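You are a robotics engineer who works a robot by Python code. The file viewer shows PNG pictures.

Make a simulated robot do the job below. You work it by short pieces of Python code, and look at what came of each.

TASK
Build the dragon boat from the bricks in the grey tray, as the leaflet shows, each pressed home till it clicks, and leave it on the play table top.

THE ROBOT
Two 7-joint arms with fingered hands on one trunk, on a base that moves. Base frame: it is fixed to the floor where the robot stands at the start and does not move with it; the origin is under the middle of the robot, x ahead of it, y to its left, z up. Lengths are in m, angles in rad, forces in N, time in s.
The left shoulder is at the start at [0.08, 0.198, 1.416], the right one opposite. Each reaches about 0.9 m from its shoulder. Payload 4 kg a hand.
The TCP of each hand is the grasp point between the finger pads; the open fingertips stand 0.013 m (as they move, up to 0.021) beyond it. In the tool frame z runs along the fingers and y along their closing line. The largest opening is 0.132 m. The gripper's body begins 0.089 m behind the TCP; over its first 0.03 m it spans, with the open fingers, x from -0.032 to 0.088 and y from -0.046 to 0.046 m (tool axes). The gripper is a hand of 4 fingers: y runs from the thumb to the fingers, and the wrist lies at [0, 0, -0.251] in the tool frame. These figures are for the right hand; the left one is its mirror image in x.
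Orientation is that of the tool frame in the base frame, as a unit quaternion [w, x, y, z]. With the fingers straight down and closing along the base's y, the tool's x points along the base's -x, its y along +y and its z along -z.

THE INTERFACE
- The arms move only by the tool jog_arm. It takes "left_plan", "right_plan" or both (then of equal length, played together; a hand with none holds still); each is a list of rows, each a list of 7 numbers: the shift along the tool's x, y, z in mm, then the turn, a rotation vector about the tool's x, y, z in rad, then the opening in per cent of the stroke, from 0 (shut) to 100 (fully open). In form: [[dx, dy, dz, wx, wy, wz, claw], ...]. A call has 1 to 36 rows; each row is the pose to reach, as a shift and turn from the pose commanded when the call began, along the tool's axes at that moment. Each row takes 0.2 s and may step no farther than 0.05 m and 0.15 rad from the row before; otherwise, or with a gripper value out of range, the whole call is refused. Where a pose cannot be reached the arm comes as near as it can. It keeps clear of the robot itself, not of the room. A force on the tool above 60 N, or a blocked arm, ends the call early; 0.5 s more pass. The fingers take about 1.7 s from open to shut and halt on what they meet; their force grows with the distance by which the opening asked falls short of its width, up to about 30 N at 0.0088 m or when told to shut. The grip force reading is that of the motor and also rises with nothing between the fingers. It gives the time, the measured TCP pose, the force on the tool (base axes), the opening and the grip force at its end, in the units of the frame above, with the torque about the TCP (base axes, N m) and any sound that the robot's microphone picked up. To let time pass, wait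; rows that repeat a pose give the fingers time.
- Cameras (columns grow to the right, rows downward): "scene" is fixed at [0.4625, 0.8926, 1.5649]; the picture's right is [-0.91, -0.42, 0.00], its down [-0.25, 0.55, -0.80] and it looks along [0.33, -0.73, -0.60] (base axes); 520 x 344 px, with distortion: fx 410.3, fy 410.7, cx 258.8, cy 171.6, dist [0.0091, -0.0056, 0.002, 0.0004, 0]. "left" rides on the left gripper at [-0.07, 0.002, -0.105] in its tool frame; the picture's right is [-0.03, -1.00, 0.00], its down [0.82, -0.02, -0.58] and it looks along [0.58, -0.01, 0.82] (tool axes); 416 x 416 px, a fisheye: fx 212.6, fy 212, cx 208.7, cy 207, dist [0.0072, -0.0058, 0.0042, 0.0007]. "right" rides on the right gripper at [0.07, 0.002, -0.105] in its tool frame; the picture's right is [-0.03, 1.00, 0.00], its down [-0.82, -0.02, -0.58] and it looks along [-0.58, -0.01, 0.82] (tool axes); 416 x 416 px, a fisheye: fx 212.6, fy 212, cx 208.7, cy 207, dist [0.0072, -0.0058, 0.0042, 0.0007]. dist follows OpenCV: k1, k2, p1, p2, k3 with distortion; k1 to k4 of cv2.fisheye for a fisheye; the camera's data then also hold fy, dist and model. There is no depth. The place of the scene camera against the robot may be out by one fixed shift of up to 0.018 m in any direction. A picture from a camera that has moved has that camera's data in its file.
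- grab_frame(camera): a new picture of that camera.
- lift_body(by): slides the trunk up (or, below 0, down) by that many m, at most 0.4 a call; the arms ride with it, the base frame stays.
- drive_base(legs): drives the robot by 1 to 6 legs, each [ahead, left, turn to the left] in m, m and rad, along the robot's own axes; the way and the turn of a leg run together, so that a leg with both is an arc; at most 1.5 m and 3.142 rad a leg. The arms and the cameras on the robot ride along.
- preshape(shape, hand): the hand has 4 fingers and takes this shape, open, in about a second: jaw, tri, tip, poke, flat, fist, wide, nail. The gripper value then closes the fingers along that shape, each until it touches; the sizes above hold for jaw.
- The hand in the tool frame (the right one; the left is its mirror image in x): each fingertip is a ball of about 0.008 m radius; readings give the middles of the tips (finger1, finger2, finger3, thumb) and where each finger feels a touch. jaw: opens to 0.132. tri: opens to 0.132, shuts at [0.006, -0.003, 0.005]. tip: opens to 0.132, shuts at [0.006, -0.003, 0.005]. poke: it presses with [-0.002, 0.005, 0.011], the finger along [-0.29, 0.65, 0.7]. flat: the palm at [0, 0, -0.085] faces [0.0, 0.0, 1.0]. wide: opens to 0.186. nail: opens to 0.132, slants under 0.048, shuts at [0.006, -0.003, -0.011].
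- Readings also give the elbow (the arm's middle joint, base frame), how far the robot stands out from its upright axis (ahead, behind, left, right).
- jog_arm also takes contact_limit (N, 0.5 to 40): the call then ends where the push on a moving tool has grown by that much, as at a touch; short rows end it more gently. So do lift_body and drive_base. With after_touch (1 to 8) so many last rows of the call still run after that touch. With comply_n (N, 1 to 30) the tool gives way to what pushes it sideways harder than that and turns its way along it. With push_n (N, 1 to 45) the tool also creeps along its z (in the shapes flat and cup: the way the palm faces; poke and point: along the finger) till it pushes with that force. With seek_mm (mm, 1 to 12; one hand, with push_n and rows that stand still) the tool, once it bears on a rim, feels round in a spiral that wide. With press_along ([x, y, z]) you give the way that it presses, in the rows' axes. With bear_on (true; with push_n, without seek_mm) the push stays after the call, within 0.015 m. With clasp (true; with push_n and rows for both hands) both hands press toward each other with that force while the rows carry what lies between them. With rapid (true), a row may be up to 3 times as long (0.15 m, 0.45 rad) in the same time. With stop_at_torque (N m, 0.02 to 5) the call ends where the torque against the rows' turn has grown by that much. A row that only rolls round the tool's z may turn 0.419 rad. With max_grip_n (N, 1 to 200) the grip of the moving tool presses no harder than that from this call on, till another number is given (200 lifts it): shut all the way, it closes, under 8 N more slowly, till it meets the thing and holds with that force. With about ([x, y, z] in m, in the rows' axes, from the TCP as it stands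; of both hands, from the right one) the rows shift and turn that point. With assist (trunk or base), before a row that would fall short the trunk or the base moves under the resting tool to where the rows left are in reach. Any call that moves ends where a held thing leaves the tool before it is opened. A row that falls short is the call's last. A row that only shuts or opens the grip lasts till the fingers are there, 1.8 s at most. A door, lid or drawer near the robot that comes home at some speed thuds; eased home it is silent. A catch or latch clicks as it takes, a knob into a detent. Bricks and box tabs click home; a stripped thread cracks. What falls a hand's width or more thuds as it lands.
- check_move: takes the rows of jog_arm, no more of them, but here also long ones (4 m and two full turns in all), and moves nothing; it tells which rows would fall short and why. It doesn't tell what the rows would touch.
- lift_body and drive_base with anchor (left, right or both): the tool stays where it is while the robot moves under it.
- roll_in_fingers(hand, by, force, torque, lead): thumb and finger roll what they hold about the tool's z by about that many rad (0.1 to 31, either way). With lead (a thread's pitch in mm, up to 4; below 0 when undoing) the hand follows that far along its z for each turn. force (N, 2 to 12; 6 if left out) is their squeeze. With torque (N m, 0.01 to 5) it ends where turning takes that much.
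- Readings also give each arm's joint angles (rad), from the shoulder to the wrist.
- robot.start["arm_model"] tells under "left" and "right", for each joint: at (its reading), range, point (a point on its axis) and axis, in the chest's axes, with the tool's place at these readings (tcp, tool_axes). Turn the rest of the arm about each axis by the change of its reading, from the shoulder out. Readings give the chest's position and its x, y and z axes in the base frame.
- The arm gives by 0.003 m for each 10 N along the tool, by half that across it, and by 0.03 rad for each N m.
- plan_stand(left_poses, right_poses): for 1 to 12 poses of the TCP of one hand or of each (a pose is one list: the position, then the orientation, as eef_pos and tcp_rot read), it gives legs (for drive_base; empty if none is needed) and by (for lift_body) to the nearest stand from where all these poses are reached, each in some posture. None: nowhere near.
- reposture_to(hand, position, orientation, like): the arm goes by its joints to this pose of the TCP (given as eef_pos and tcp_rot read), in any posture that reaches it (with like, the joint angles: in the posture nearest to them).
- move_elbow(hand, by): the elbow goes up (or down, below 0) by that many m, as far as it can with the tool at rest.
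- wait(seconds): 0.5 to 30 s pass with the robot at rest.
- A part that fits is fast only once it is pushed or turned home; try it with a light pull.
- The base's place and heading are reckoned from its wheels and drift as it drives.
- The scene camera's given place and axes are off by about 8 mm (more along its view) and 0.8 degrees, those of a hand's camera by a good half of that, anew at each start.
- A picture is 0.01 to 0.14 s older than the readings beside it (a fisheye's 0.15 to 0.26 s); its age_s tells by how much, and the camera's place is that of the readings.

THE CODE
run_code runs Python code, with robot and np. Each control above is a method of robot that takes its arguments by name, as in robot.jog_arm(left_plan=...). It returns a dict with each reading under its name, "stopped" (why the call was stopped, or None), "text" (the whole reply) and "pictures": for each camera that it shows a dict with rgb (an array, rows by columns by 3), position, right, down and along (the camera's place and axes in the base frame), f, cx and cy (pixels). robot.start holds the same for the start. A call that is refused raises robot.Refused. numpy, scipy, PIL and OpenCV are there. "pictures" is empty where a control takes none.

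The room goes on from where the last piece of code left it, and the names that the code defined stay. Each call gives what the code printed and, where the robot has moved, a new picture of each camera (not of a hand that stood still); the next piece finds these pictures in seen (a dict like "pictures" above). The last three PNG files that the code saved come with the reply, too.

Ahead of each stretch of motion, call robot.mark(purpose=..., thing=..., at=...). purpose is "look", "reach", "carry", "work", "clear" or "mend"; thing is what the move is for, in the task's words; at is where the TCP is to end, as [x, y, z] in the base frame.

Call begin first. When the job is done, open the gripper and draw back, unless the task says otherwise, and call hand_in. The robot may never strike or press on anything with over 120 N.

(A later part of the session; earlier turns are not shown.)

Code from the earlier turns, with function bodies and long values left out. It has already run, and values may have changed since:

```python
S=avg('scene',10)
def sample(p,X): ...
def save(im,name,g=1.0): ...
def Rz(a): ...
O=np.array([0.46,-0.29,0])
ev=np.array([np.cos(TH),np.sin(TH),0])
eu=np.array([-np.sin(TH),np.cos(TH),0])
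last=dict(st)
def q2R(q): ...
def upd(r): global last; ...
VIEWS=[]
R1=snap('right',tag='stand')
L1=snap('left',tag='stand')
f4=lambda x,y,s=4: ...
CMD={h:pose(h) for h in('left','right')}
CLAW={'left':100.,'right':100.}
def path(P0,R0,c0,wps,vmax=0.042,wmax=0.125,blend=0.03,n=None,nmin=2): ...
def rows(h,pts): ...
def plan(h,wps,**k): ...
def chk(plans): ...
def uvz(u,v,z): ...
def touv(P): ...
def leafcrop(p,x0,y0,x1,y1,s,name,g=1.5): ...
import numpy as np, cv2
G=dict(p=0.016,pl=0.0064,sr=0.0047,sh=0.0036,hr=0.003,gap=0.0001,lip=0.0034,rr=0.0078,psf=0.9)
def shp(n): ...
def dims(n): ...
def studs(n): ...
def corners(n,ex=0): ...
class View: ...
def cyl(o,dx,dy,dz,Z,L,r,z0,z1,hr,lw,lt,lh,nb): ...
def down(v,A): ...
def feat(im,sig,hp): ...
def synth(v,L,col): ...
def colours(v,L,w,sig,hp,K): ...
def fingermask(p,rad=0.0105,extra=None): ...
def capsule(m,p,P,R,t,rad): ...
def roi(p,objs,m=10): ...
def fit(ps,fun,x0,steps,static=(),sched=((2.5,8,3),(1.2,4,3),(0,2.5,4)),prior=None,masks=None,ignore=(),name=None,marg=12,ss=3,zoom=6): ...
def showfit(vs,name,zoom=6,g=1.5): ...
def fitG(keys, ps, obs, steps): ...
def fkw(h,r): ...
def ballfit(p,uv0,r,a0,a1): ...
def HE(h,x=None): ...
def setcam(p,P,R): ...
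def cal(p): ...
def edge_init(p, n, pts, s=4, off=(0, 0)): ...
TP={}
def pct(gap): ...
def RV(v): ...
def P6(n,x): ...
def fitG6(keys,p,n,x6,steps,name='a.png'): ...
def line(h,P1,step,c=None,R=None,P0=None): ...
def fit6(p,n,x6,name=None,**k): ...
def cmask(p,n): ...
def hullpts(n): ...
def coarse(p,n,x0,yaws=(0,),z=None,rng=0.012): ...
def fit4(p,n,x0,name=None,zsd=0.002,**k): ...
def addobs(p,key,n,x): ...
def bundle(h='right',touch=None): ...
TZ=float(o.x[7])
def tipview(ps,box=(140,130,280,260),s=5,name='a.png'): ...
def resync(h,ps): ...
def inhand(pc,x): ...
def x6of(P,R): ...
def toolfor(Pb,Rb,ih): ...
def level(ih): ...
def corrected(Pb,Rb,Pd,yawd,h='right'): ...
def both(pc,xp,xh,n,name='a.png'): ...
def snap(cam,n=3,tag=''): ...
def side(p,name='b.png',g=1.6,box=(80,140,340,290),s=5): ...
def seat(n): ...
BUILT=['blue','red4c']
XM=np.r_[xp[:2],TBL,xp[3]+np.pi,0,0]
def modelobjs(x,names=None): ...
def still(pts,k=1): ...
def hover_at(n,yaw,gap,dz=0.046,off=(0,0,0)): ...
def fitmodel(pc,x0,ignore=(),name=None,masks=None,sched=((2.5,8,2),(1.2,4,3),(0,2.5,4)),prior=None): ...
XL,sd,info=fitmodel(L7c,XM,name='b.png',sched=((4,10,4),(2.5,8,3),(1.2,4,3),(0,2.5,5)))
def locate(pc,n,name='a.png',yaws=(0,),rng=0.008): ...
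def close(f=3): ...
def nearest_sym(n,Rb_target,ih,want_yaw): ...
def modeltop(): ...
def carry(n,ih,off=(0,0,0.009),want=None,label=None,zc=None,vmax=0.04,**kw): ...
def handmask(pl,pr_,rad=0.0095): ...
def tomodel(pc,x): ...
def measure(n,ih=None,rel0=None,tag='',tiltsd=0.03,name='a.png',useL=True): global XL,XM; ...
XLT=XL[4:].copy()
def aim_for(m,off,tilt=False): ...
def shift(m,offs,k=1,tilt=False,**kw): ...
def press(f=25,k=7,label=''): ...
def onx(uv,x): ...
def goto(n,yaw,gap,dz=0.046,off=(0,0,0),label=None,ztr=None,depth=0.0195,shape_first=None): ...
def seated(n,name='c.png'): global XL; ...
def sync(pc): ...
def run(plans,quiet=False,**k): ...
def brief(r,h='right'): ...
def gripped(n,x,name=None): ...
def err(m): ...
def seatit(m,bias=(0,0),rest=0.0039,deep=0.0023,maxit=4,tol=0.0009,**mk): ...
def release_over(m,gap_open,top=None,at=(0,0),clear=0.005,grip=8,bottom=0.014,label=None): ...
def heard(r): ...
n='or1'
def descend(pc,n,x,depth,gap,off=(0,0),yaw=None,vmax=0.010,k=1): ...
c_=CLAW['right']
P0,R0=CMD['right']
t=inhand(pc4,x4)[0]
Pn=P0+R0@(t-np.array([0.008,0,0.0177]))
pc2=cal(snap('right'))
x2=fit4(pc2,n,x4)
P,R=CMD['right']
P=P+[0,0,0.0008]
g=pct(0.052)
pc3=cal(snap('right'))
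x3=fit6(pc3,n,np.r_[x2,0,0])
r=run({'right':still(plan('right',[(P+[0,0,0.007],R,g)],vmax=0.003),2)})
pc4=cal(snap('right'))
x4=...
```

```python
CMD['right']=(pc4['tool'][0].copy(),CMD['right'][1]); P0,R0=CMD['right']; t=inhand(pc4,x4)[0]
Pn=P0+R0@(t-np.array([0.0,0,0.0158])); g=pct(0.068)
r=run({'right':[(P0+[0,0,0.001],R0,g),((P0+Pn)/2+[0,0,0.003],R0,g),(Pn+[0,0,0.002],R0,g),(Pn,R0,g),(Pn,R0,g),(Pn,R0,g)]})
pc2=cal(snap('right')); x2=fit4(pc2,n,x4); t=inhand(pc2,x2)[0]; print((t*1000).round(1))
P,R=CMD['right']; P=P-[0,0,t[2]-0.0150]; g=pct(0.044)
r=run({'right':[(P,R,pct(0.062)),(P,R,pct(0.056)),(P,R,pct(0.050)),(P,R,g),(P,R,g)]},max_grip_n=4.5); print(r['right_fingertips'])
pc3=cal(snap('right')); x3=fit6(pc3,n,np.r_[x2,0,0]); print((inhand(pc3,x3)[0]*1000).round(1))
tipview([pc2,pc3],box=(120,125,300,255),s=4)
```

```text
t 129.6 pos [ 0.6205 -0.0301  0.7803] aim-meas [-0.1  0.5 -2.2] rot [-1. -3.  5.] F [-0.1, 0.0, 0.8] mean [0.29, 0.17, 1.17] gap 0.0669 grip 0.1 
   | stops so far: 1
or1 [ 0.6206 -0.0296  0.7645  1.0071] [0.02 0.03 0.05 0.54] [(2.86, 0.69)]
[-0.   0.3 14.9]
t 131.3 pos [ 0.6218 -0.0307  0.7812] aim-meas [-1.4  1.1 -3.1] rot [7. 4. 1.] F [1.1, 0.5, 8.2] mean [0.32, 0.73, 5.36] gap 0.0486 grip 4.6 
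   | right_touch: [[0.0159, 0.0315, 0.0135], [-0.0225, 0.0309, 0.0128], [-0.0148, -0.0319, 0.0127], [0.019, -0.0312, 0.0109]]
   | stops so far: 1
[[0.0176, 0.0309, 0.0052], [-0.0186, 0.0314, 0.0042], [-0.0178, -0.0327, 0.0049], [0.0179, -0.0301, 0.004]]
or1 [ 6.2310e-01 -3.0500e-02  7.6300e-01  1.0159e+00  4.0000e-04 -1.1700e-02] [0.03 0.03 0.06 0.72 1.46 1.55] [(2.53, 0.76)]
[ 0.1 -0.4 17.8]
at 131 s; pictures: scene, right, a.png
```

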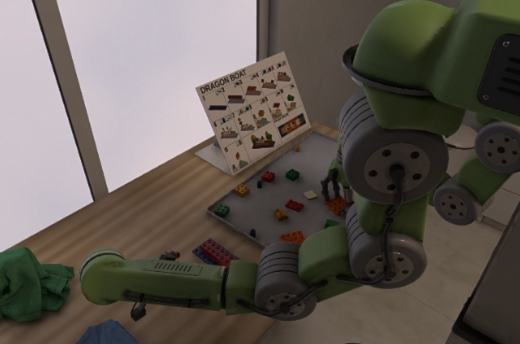

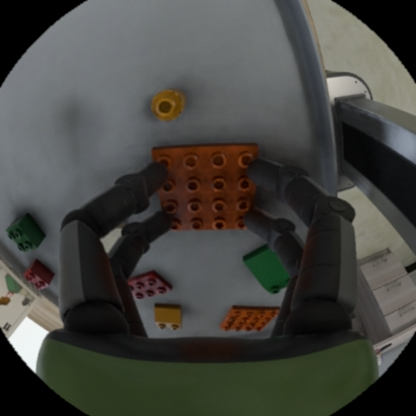

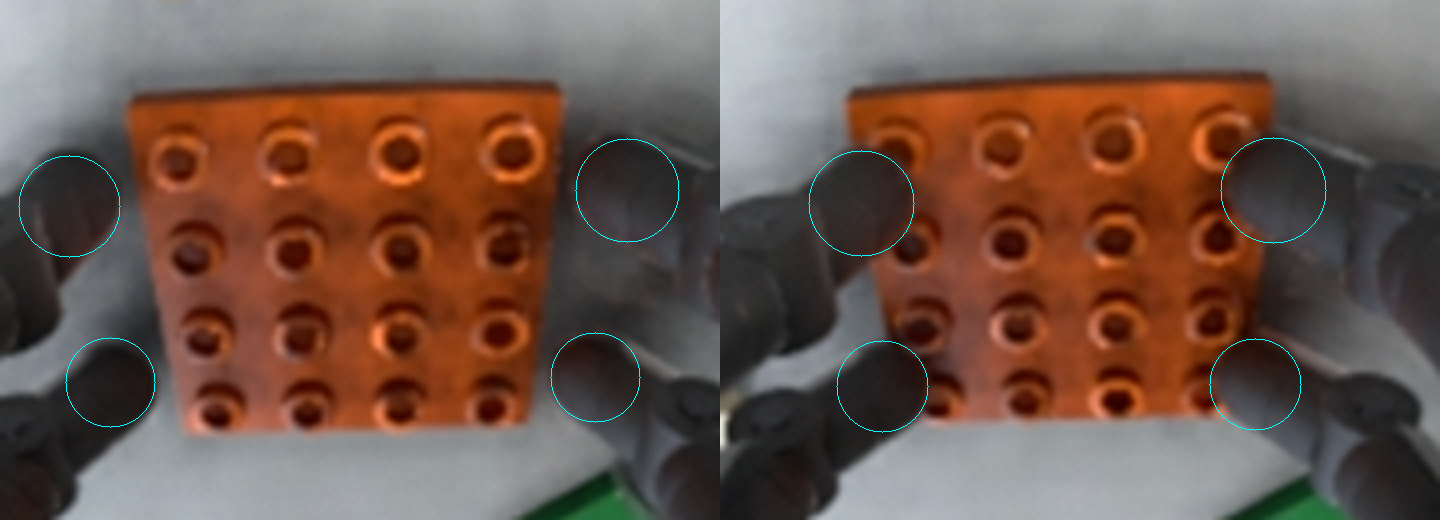

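```python
P,R=CMD['right']; g=CLAW['right']
r=run({'right':still(plan('right',[(P+[0,0,0.010],R,g)],vmax=0.003),2)}); print(r['right_fingertips'])
pc4=cal(snap('right')); 
for dz in (0,0.006):
    x4=fit6(pc4,n,x3+[0,0,dz,0,0,0]); print((inhand(pc4,x4)[0]*1000).round(1))
tipview([pc3,pc4],box=(120,125,300,255),s=4)
```

```text
t 133.0 pos [ 0.6193 -0.0313  0.7868] aim-meas [1.1 1.7 1.3] rot [0. 0. 5.] F [0.3, 0.0, -0.4] mean [-0.29, 0.3, -0.37] gap 0.0473 grip 4.6 
   | right_touch: [[0.0141, 0.0292, 0.0121], [-0.0234, 0.03, 0.0132], [-0.0174, -0.0342, 0.0141], [0.019, -0.0281, 0.0082]]
   | stops so far: 1
[[0.0183, 0.03, 0.0047], [-0.0183, 0.0308, 0.0042], [-0.0178, -0.0327, 0.0049], [0.0187, -0.029, 0.0047]]
or1 [ 0.6217 -0.0315  0.7683  1.0197  0.0257 -0.0018] [0.03 0.04 0.07 0.81 1.67 1.77] [(2.84, 0.69)]
[ 0.1 -1.9 18.5]
or1 [ 0.6217 -0.0314  0.7683  1.0194  0.0257 -0.0025] [0.03 0.04 0.07 0.8  1.64 1.79] [(2.84, 0.69)]
[ 0.1 -1.9 18.5]
at 133 s; pictures: scene, right, a.png
```

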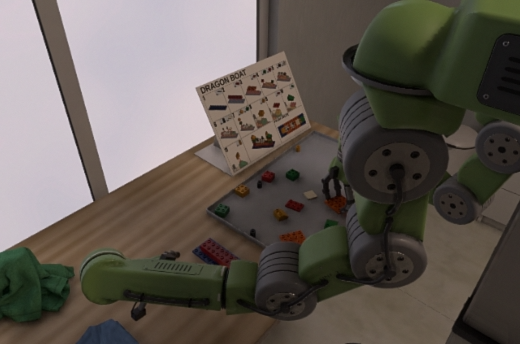

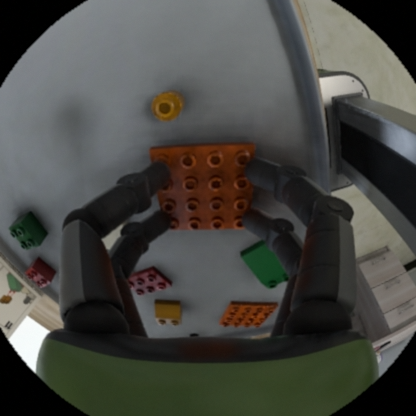

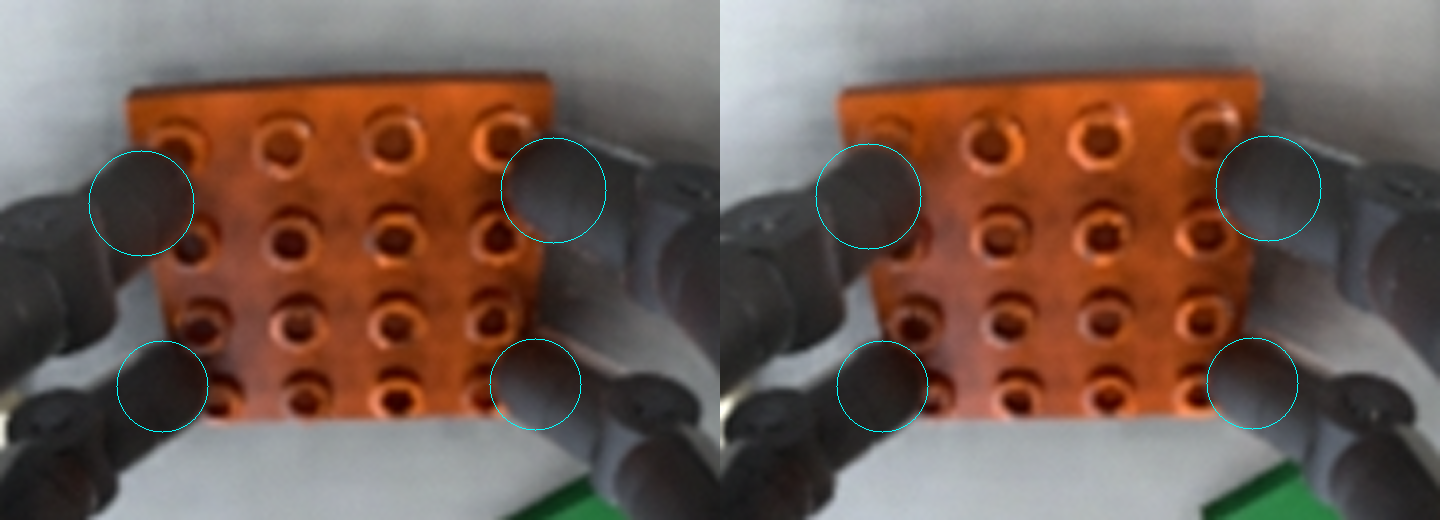

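```python
ih=inhand(pc4,x4)
pl=cal(snap('left')); G['psf']=0.6; xl,sd,il=fitmodel(pl,XL,prior=(np.r_[XL[:4],XLT],[.01,.01,.003,.02,.003,.003]),sched=((4,10,3),(2.5,8,2),(1.2,4,3),(0,2.5,4))); G['psf']=0.8
print((xl-XL)*1000,il); XM[[0,1,3]]+=(xl-XL)[[0,1,3]]; XL=xl
SITEOFF=np.array([-0.001,0.0,0.0])
r,ih=carry(n,ih,off=(0,0,0.010),label='orange 4x4 plate',vmax=0.028)
m=measure(n,ih)
```

```text
[ 0.19995239  0.72857386 -0.31425043 -5.52568827 -1.12479226  2.39202539] [(3.77, 0.7)]
t 137.0 pos [0.8284 0.3005 0.8138] aim-meas [-1.5  1.3  0.1] rot [-2. -2.  6.] F [0.3, 0.6, -0.4] mean [0.31, 0.83, -0.43] gap 0.0469 grip 4.3 
   | right_touch: [[0.0142, 0.0296, 0.0131], [-0.0229, 0.03, 0.0135], [-0.0159, -0.0341, 0.0139], [0.0211, -0.03, 0.0116]]
   | stops so far: 1
model R [ 7.9750e-01  3.0760e-01  7.5850e-01  2.8662e+00 -1.0000e-04 -3.2000e-03] [(2.56, 0.66)] L-R mm [-1.9  0.1 -0.7  2.3] [(3.08, 0.66)]
or1 off seat mm: right only [ 0.62 -0.16 10.99] [ -7. -19.  23.]  both [ 0.37 -0.1  10.62] yaw,tilt mrad [ -8. -14.  28.] sd [0.04 0.02 0.06 0.76 1.86 1.52] [(3.56, 0.72), (4.66, 0.53)]
   in hand [-0.1 -2.1 18.8]
at 137 s; pictures: scene, right, a.png
```

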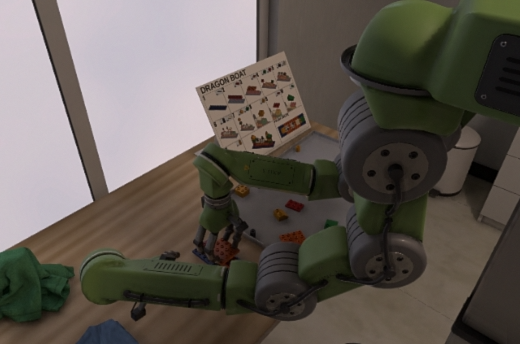

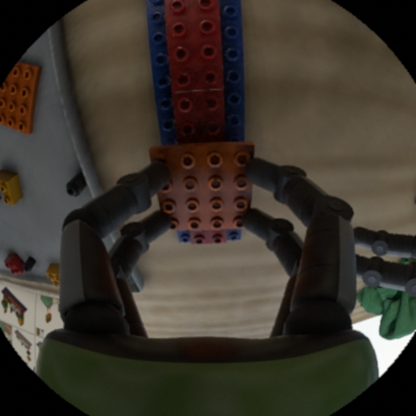

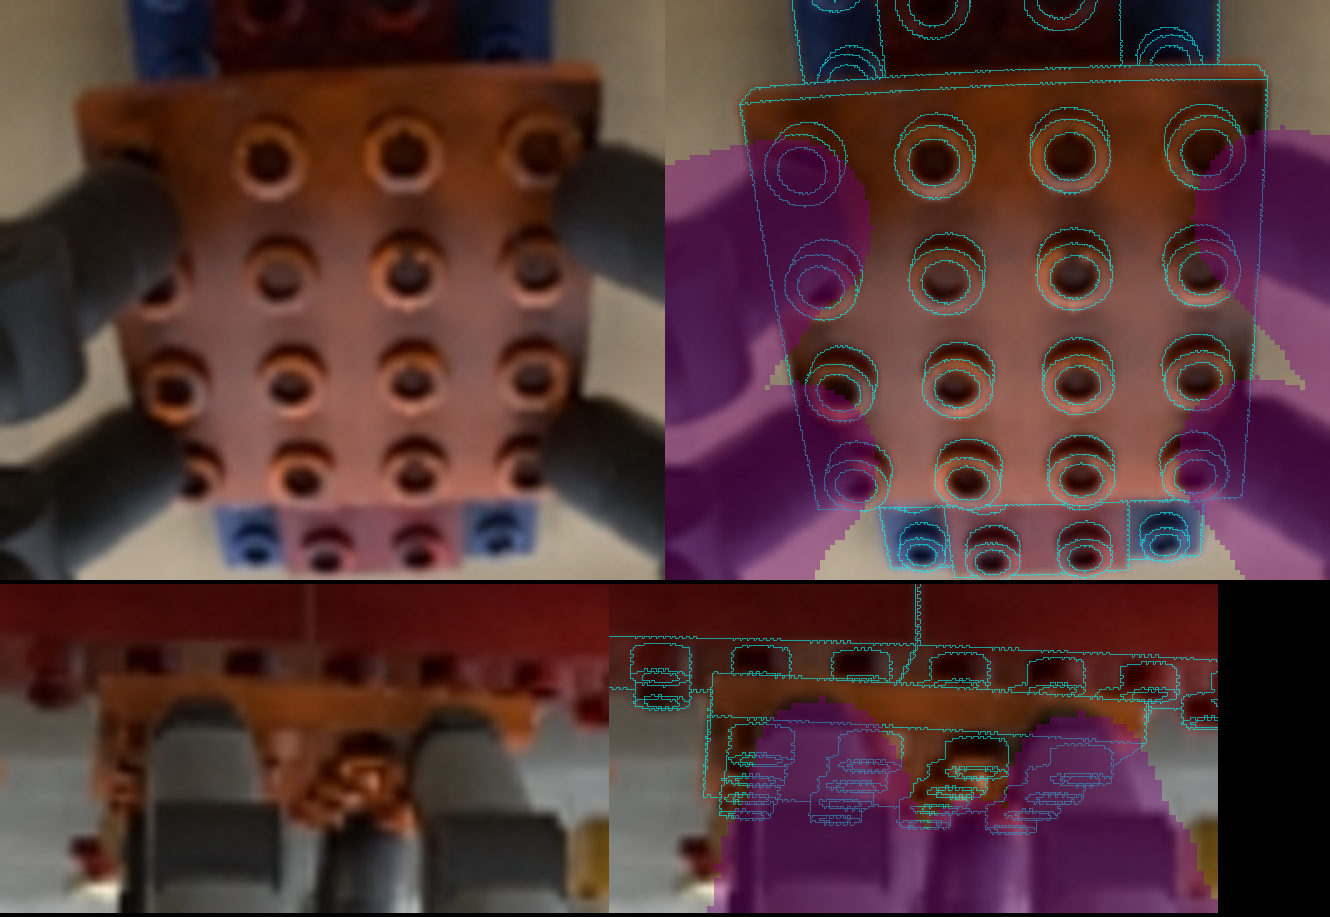

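```python
r=shift(m,[(0,0,0.008),(0,0,0.0055)],3,tilt=True)
m=measure(n,m['ih'],name=None)
m,ok=seatit(m,maxit=3); print(ok)
```

```text
t 138.1 pos [0.8287 0.3    0.8091] aim-meas [-1.   1.7 -0.3] rot [-4.  2.  4.] F [0.8, -1.0, 0.1] mean [0.22, 0.04, -0.3] gap 0.0469 grip 4.6 
   | right_touch: [[0.0149, 0.0292, 0.0128], [-0.0229, 0.0304, 0.0133], [-0.016, -0.0335, 0.0134], [0.0218, -0.0303, 0.0112]]
   | stops so far: 1
model R [ 7.9680e-01  3.0790e-01  7.5950e-01  2.8677e+00 -3.8000e-03 -2.4000e-03] [(2.54, 0.66)] L-R mm [-0.9 -0.1 -1.9  0.1] [(3.13, 0.66)]
or1 off seat mm: right only [-0.09  0.33  5.4 ] [  3. -12.  -2.]  both [-0.23  0.38  5.19] yaw,tilt mrad [ 1. -8.  1.] sd [0.04 0.02 0.06 0.73 1.76 1.45] [(3.46, 0.74), (3.78, 0.56)]
   in hand [ 0.  -2.1 18.7]
t 139.2 pos [0.8296 0.3018 0.8064] aim-meas [-2.   0.3 -0.5] rot [-4.  2.  3.] F [1.0, 0.0, 0.8] mean [0.58, -0.31, 0.85] gap 0.0469 grip 4.7 
   | right_touch: [[0.014, 0.029, 0.0126], [-0.0229, 0.0302, 0.0133], [-0.0161, -0.034, 0.0137], [0.021, -0.03, 0.0104]]
   | stops so far: 1
model R [ 7.9700e-01  3.0830e-01  7.5940e-01  2.8686e+00 -2.4000e-03 -1.5000e-03] [(2.65, 0.67)] L-R mm [-1.8  0.1 -1.7  3.6] [(3.17, 0.67)]
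or1 off seat mm: right only [ 0.1  -0.09  4.05] [  1. -13.  -1.]  both [-0.13 -0.03  3.71] yaw,tilt mrad [-1. -6.  2.] sd [0.04 0.02 0.05 0.75 1.71 1.39] [(3.62, 0.72), (3.23, 0.53)]
   in hand [ 0.  -2.1 18.7]
=> on its studs
True
at 139 s; pictures: scene, right
```

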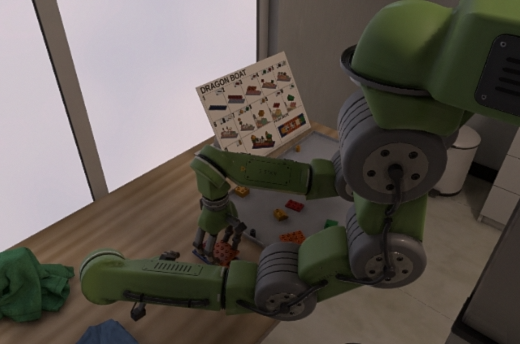

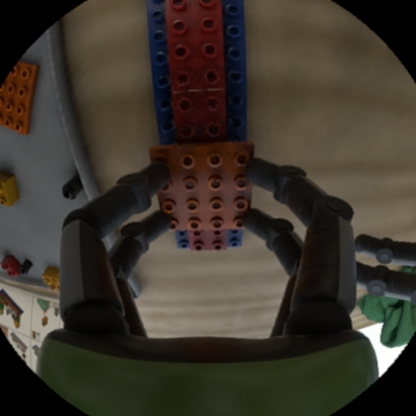

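```python
def release_plate(m,g1,g2,label):
    n=m['n']; P0,R0=CMD['right']; t=m['ih'][0]; z=np.array([0,0,1.])
    F=last.get('right_mean force',last['right_force'])[2]; P0=P0+z*max(0,F-0.7)*4.5e-4
    top=dims(n)[2]+(0.0044 if studs(n) else 0); up=top-t[2]+0.0152+0.006; sh=R0@np.array([t[0],t[1],0])
    robot.mark(purpose='work',thing=label,at=list(map(float,P0+z*(up-0.009)+sh)))
    pts=[(P0+z*0.0003,R0,pct(g1)),(P0+z*0.002,R0,pct(g2)),(P0+z*0.006,R0,pct(g2)),(P0+z*up+sh,R0,pct(g2)),(P0+z*(up+0.002)+sh,R0,pct(g2)*0.66),(P0+z*(up+0.001)+sh,R0,pct(g2)*0.33),(P0+z*up+sh,R0,0),(P0+z*up+sh,R0,0)]
    return run({'right':pts},max_grip_n=8)
r=release_plate(m,0.056,0.066,'orange 4x4 plate')
m2=measure(n,rel0=m['rel']); e,ey=err(m2)
```

```text
t 141.9 pos [0.8268 0.2994 0.8191] aim-meas [0.2 0.7 0.2] rot [-4.  2.  3.] F [0.2, 0.1, 0.1] mean None gap 0.0204 grip 0.0 
   | stops so far: 1
model R [ 7.963e-01  3.075e-01  7.589e-01  2.869e+00 -4.300e-03 -7.000e-04] [(2.54, 0.67)] L-R mm [-1.2  0.9 -1.2  1.8] [(3.42, 0.66)]
or1 off seat mm: right only [-0.07  0.03  3.57] [ -2. -15.  14.]  both [-0.04 -0.01  3.49] yaw,tilt mrad [ -1. -12.   5.] sd [0.04 0.05 0.07 1.37 2.63 2.17] [(2.98, 0.53), (4.85, 0.63)]
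   in hand [-1.2  0.5 31. ]
at 142 s; pictures: scene, right, a.png
```

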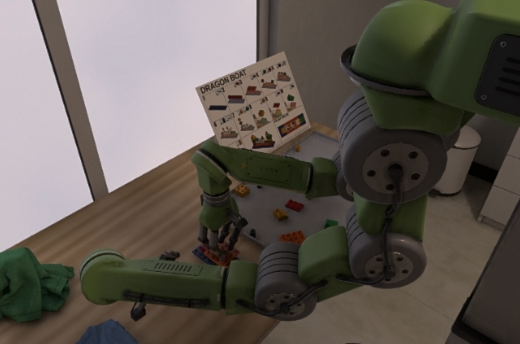

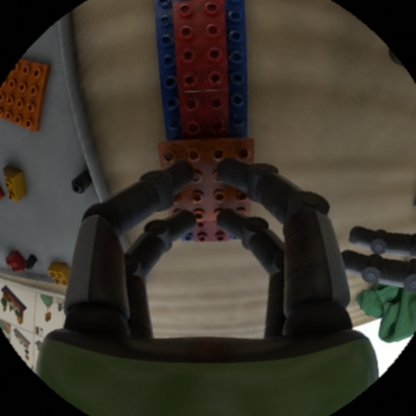

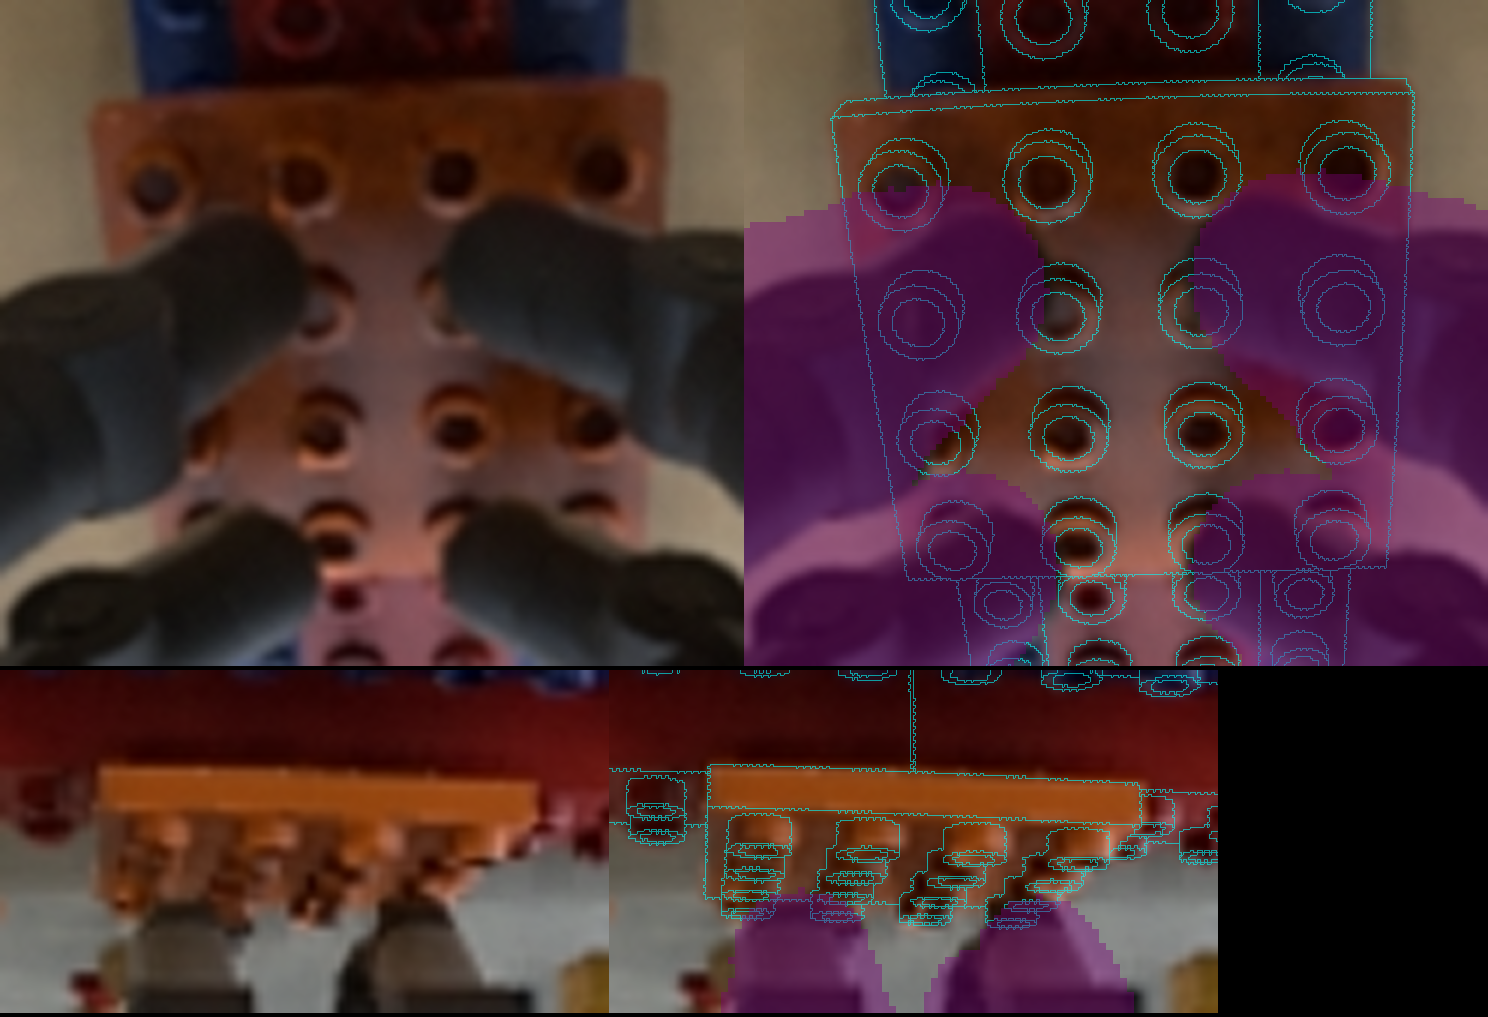

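```python
r=press(33,9,'orange 4x4 plate')
side(snap('left'))
```

```text
t 144.4 pos [0.8286 0.2995 0.8076] aim-meas [-1.6  0.6 11.7] rot [-2. 14.  7.] F [-5.7, -3.9, 31.7] mean [-3.64, -2.79, 21.83] gap 0.0 grip 7.7 
   | heard: click
   | stops so far: 1
at 144 s; pictures: scene, right, b.png
```

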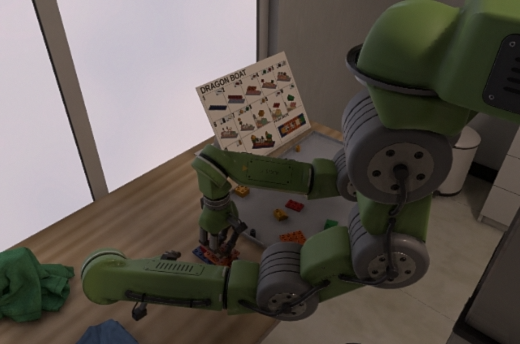

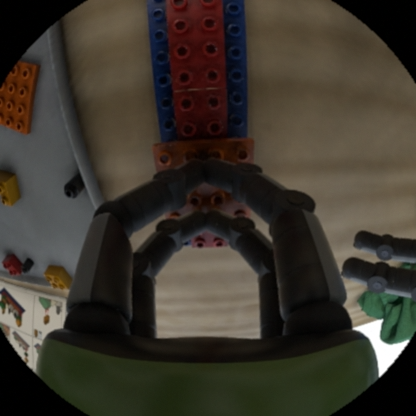

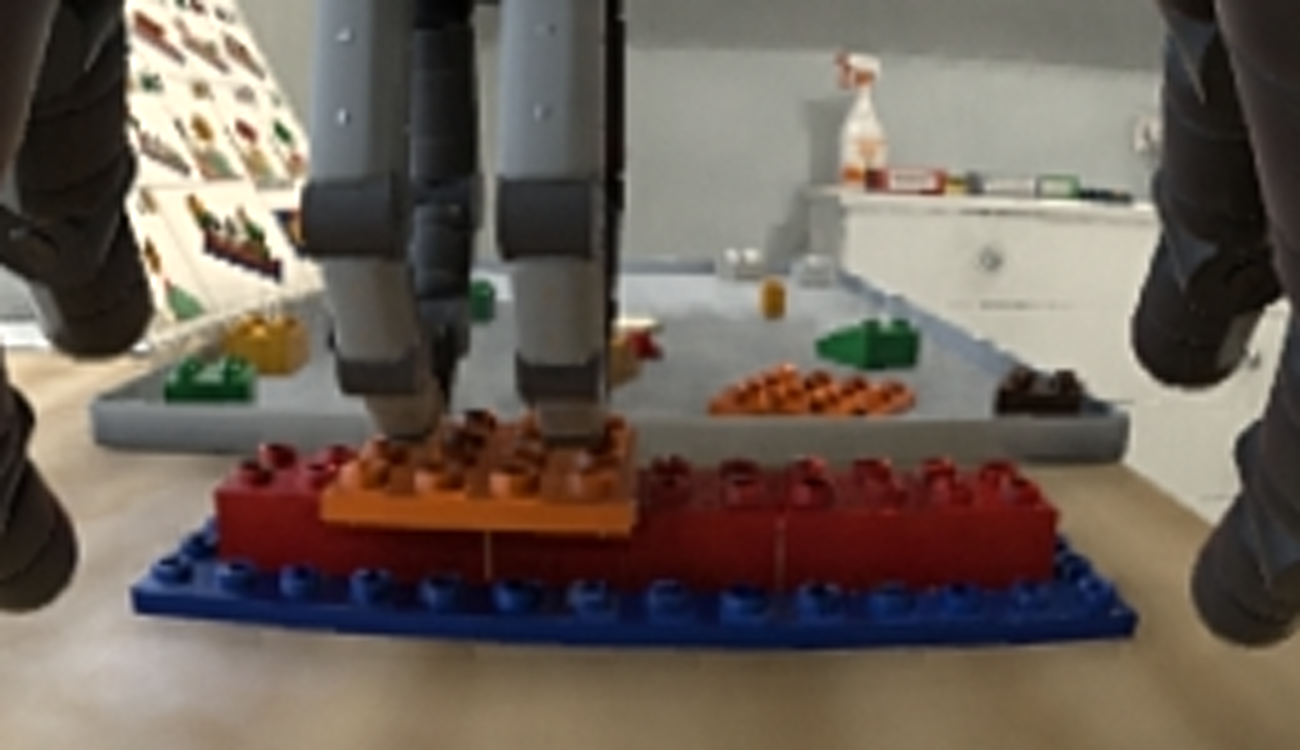

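```python
r=press(42,4,'orange 4x4 plate')
BUILT.append('or1')
# map the tray's left part from the pictures taken at the site
pq=m2['pr']
for k in ('or2','brown','bk2','yslope'):
    try: xk=locate(pq,k,None); print(k,touv(xk[:3]).round(4))
    except Exception as ex: print(k,ex)
def topview(ps,u0,u1,v0,v1,z,name,s=3000):
    uu,vv=np.meshgrid(np.arange(u1,u0,-1/s),np.arange(v1,v0,-1/s)); X=O+uu[...,None]*eu+vv[...,None]*ev; X[...,2]=z; ims=[]
    for p in ps:
        im=np.clip(sample(p,X)*2,0,255).astype(np.uint8).copy()
        for u in np.arange(np.ceil(u0*50)/50,u1,0.02):
            c=int((u1-u)*s); cv2.line(im,(c,0),(c,12),(255,255,0)); cv2.putText(im,'%.2f'%u,(c-16,26),0,0.4,(255,255,0))
        for v in np.arange(np.ceil(v0*50)/50,v1,0.02):
            c=int((v1-v)*s); cv2.line(im,(0,c),(12,c),(255,255,0)); cv2.putText(im,'%.2f'%v,(14,c+4),0,0.4,(255,255,0))
        ims.append(im)
    save(np.concatenate(ims,1),name)
pa=cal([v for v in VIEWS if v['tag']=='red4a'and v['cam']=='right'][0])
topview([pa,pc4],0.38,0.62,-0.02,0.26,TZ+0.0064,'a.png')
```

```text
t 145.6 pos [0.8288 0.2997 0.8073] aim-meas [ -1.8   0.4 -15.2] rot [-2. 14.  9.] F [-7.1, -8.2, 43.2] mean [-7.64, -6.46, 40.31] gap 0.0 grip 8.2 
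   | right_touch: [-, -, -, [0.0199, -0.0061, 0.0103]]
   | stops so far: 1
or2 [ 0.6862  0.1618  0.7638 -2.3562] [0.04 0.08 0.08 1.29] [(3.34, 0.68)]
or2 [0.4959 0.0965 0.7638]
brown [0.6183 0.2244 0.7628 0.9008] [  8.94   8.94   2.   280.9 ] []
brown [0.538  0.0142 0.7628]
bk2 [ 0.798   0.1811  0.7559 -0.    ] [0.13 0.44 0.47 0.1 ] [(4.19, 0.51)]
bk2 [0.5446 0.199  0.7559]
yslope [ 0.7579  0.0901  0.7667 -2.181 ] [0.09 0.19 0.15 6.74] [(3.54, 0.69)]
yslope [0.4461 0.1848 0.7667]
at 146 s; pictures: scene, a.png
```

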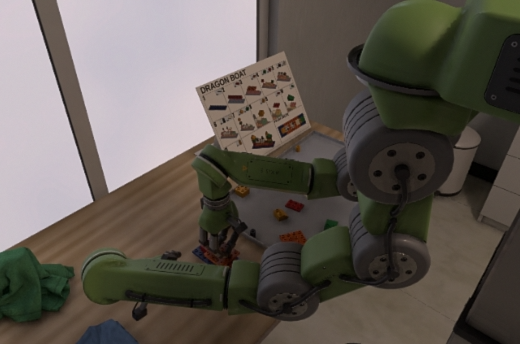

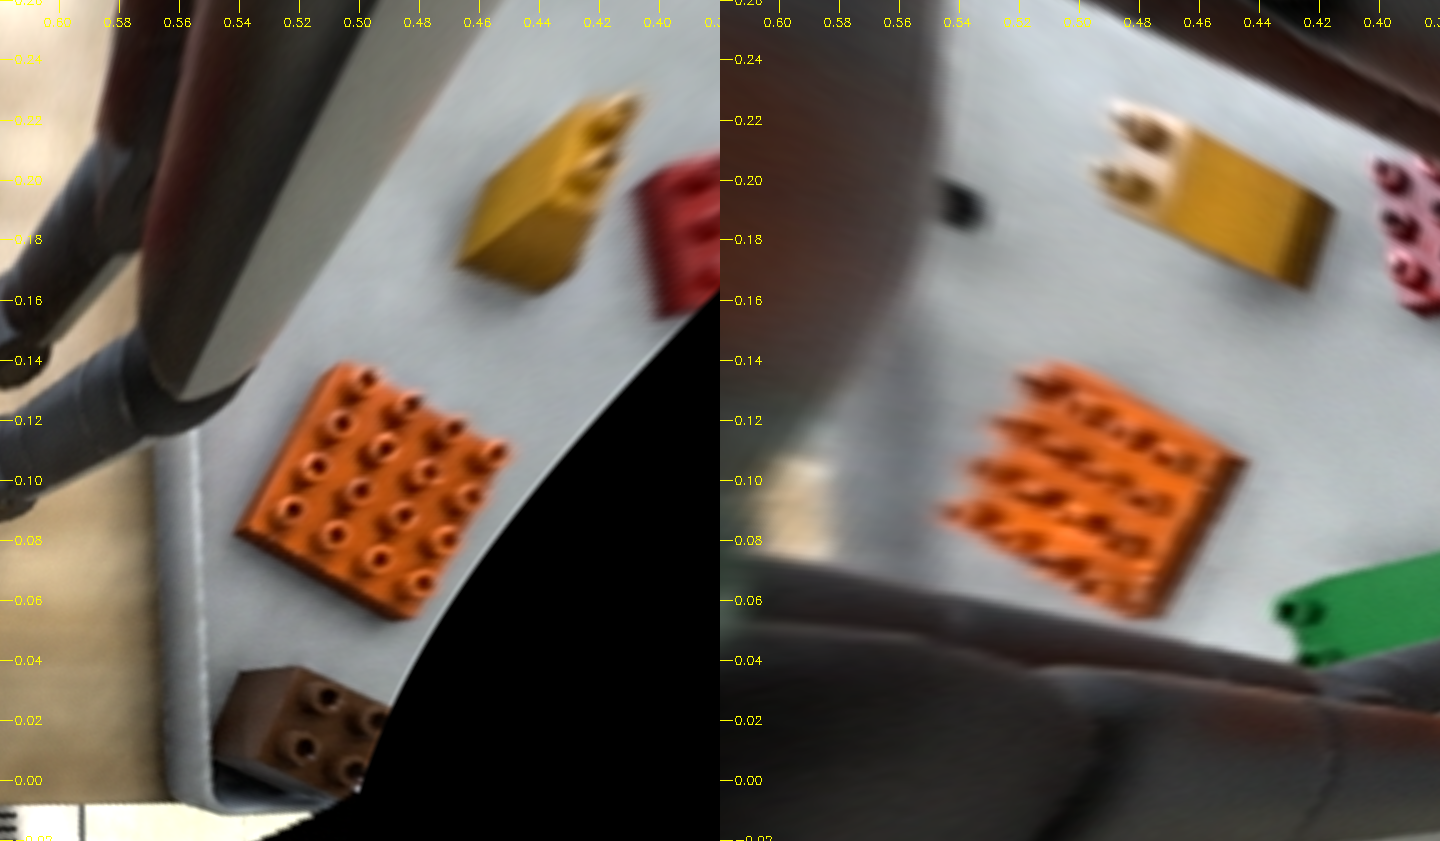

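```python
OLD={}
R1c=cal(R1); L1c=cal(L1)
ini0={'green1':[0.7902,-0.0992,TZ,1.2444],'red2':[0.8593,-0.0577,TZ,1.4803],'redp':[0.7369,0.0305,TZ,-0.1151],'tile':[0.7087,-0.0343,TZ,0.8609],'yr2':[0.6004,-0.0842,TZ,0],'bk1':[0.8714,-0.0085,TZ,0],'yr1':[0.8288,-0.248,TZ,0],
'white1':[0.5441,-0.2791,TZ,0.1777],'white2':[0.4955,-0.242,TZ,-0.2515],'gslope':[0.6151,0.0721,TZ,-1.4812],'yslope':[0.7595,0.0926,TZ,-2.2281],'brown':[0.6223,0.2218,TZ,0.8208],'bk2':[0.803,0.187,TZ,0],'or2':[0.689,0.1664,TZ,-2.3895],
'green2':[0.924,0.138,TZ,0],'yel2':[0.908,0.036,TZ,0]}
A=np.array([[0.6153,-0.0244],[0.689,0.1664],[0.791,-0.299]]); B=np.array([[0.6205,-0.0300],[0.6862,0.1618],[0.8010,-0.3000]])
def rigid(A,B):
    a,b=A.mean(0),B.mean(0); H=(A-a).T@(B-b); th=np.arctan2(H[0,1]-H[1,0],H[0,0]+H[1,1]); Q=Rz(th)[:2,:2]; return th,Q,b-Q@a
th,Q,t=rigid(A,B); print(th,t,(A@Q.T+t-B).round(4))
for k,v in ini0.items(): TP[k]=np.r_[Q@np.array(v[:2])+t,TZ,v[3]+th*(shp(k)[3]!='r')]
G['lip']=0.0064
ph=cal([v for v in VIEWS if v['tag']=='or1 hover'][0]); pb=cal([v for v in VIEWS if v['tag']=='red4b'and v['cam']=='right'][0])
for k,p,yw in (('green1',ph,(0,)),('redp',ph,(0,)),('gslope',ph,(0,)),('yr2',ph,(0,)),('yslope',m2['pr'],(0,)),('brown',pa,(0,)),('bk2',pb,(0,)),('yel2',pb,(0,.5,1.0))):
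    old=TP[k].copy(); xk=locate(p,k,None,yaws=yw,rng=0.004); print('    moved',((xk-old)*1000).round(1)); TP[k]=np.r_[xk[:2],TZ,xk[3]]
topview([S],0.30,0.62,0.2,0.40,TZ+0.019,'a.png',s=4000)
topview([pb,m2['pr']],0.36,0.60,0.15,0.40,TZ+0.019,'b.png')
```

```text
0.02687252424387979 [ 0.00297934 -0.02251864] [[-0.0018 -0.0004]
 [ 0.0011  0.0005]
 [ 0.0007 -0.0002]]
green1 [ 0.7937 -0.0982  0.7663  1.2636] [0.17 0.07 0.11 4.5 ] [(3.16, 0.77)]
    moved [-1.8  2.3  3.4 -7.6]
redp [ 0.7405  0.0296  0.7633 -0.0805] [0.13 0.11 0.12 3.19] [(3.64, 0.88)]
    moved [1.8 1.8 0.5 7.8]
gslope [ 0.6161  0.0657  0.7646 -1.4549] [0.07 0.11 0.12 1.97] [(1.27, 0.88)]
    moved [ 0.2 -0.4  1.8 -0.6]
yr2 [ 0.6065 -0.0889  0.7596  0.    ] [0.09 0.04 0.34 0.1 ] [(3.24, 0.83)]
    moved [ 1.1  1.6 -3.2  0. ]
yslope [ 0.758   0.0892  0.7662 -2.1697] [0.08 0.15 0.12 6.59] [(3.39, 0.72)]
    moved [-1.7 -1.3  3.3 31.5]
brown [0.6172 0.2137 0.7631 0.8621] [0.04 0.12 0.12 2.93] [(2.51, 0.4)]
    moved [-1.9 -2.2  0.3 14.5]
bk2 [0.7963 0.1783 0.7572 0.    ] [0.07 0.39 0.44 0.1 ] [(4.55, 0.35)]
    moved [-4.4 -7.7 -5.7  0. ]
yel2 [0.9016 0.0499 0.7668 1.3321] [0.12 0.23 0.14 7.45] [(3.86, 0.58)]
    moved [  -8.1   12.1    4.  1305.3]
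at 146 s; pictures: a.png, b.png
```

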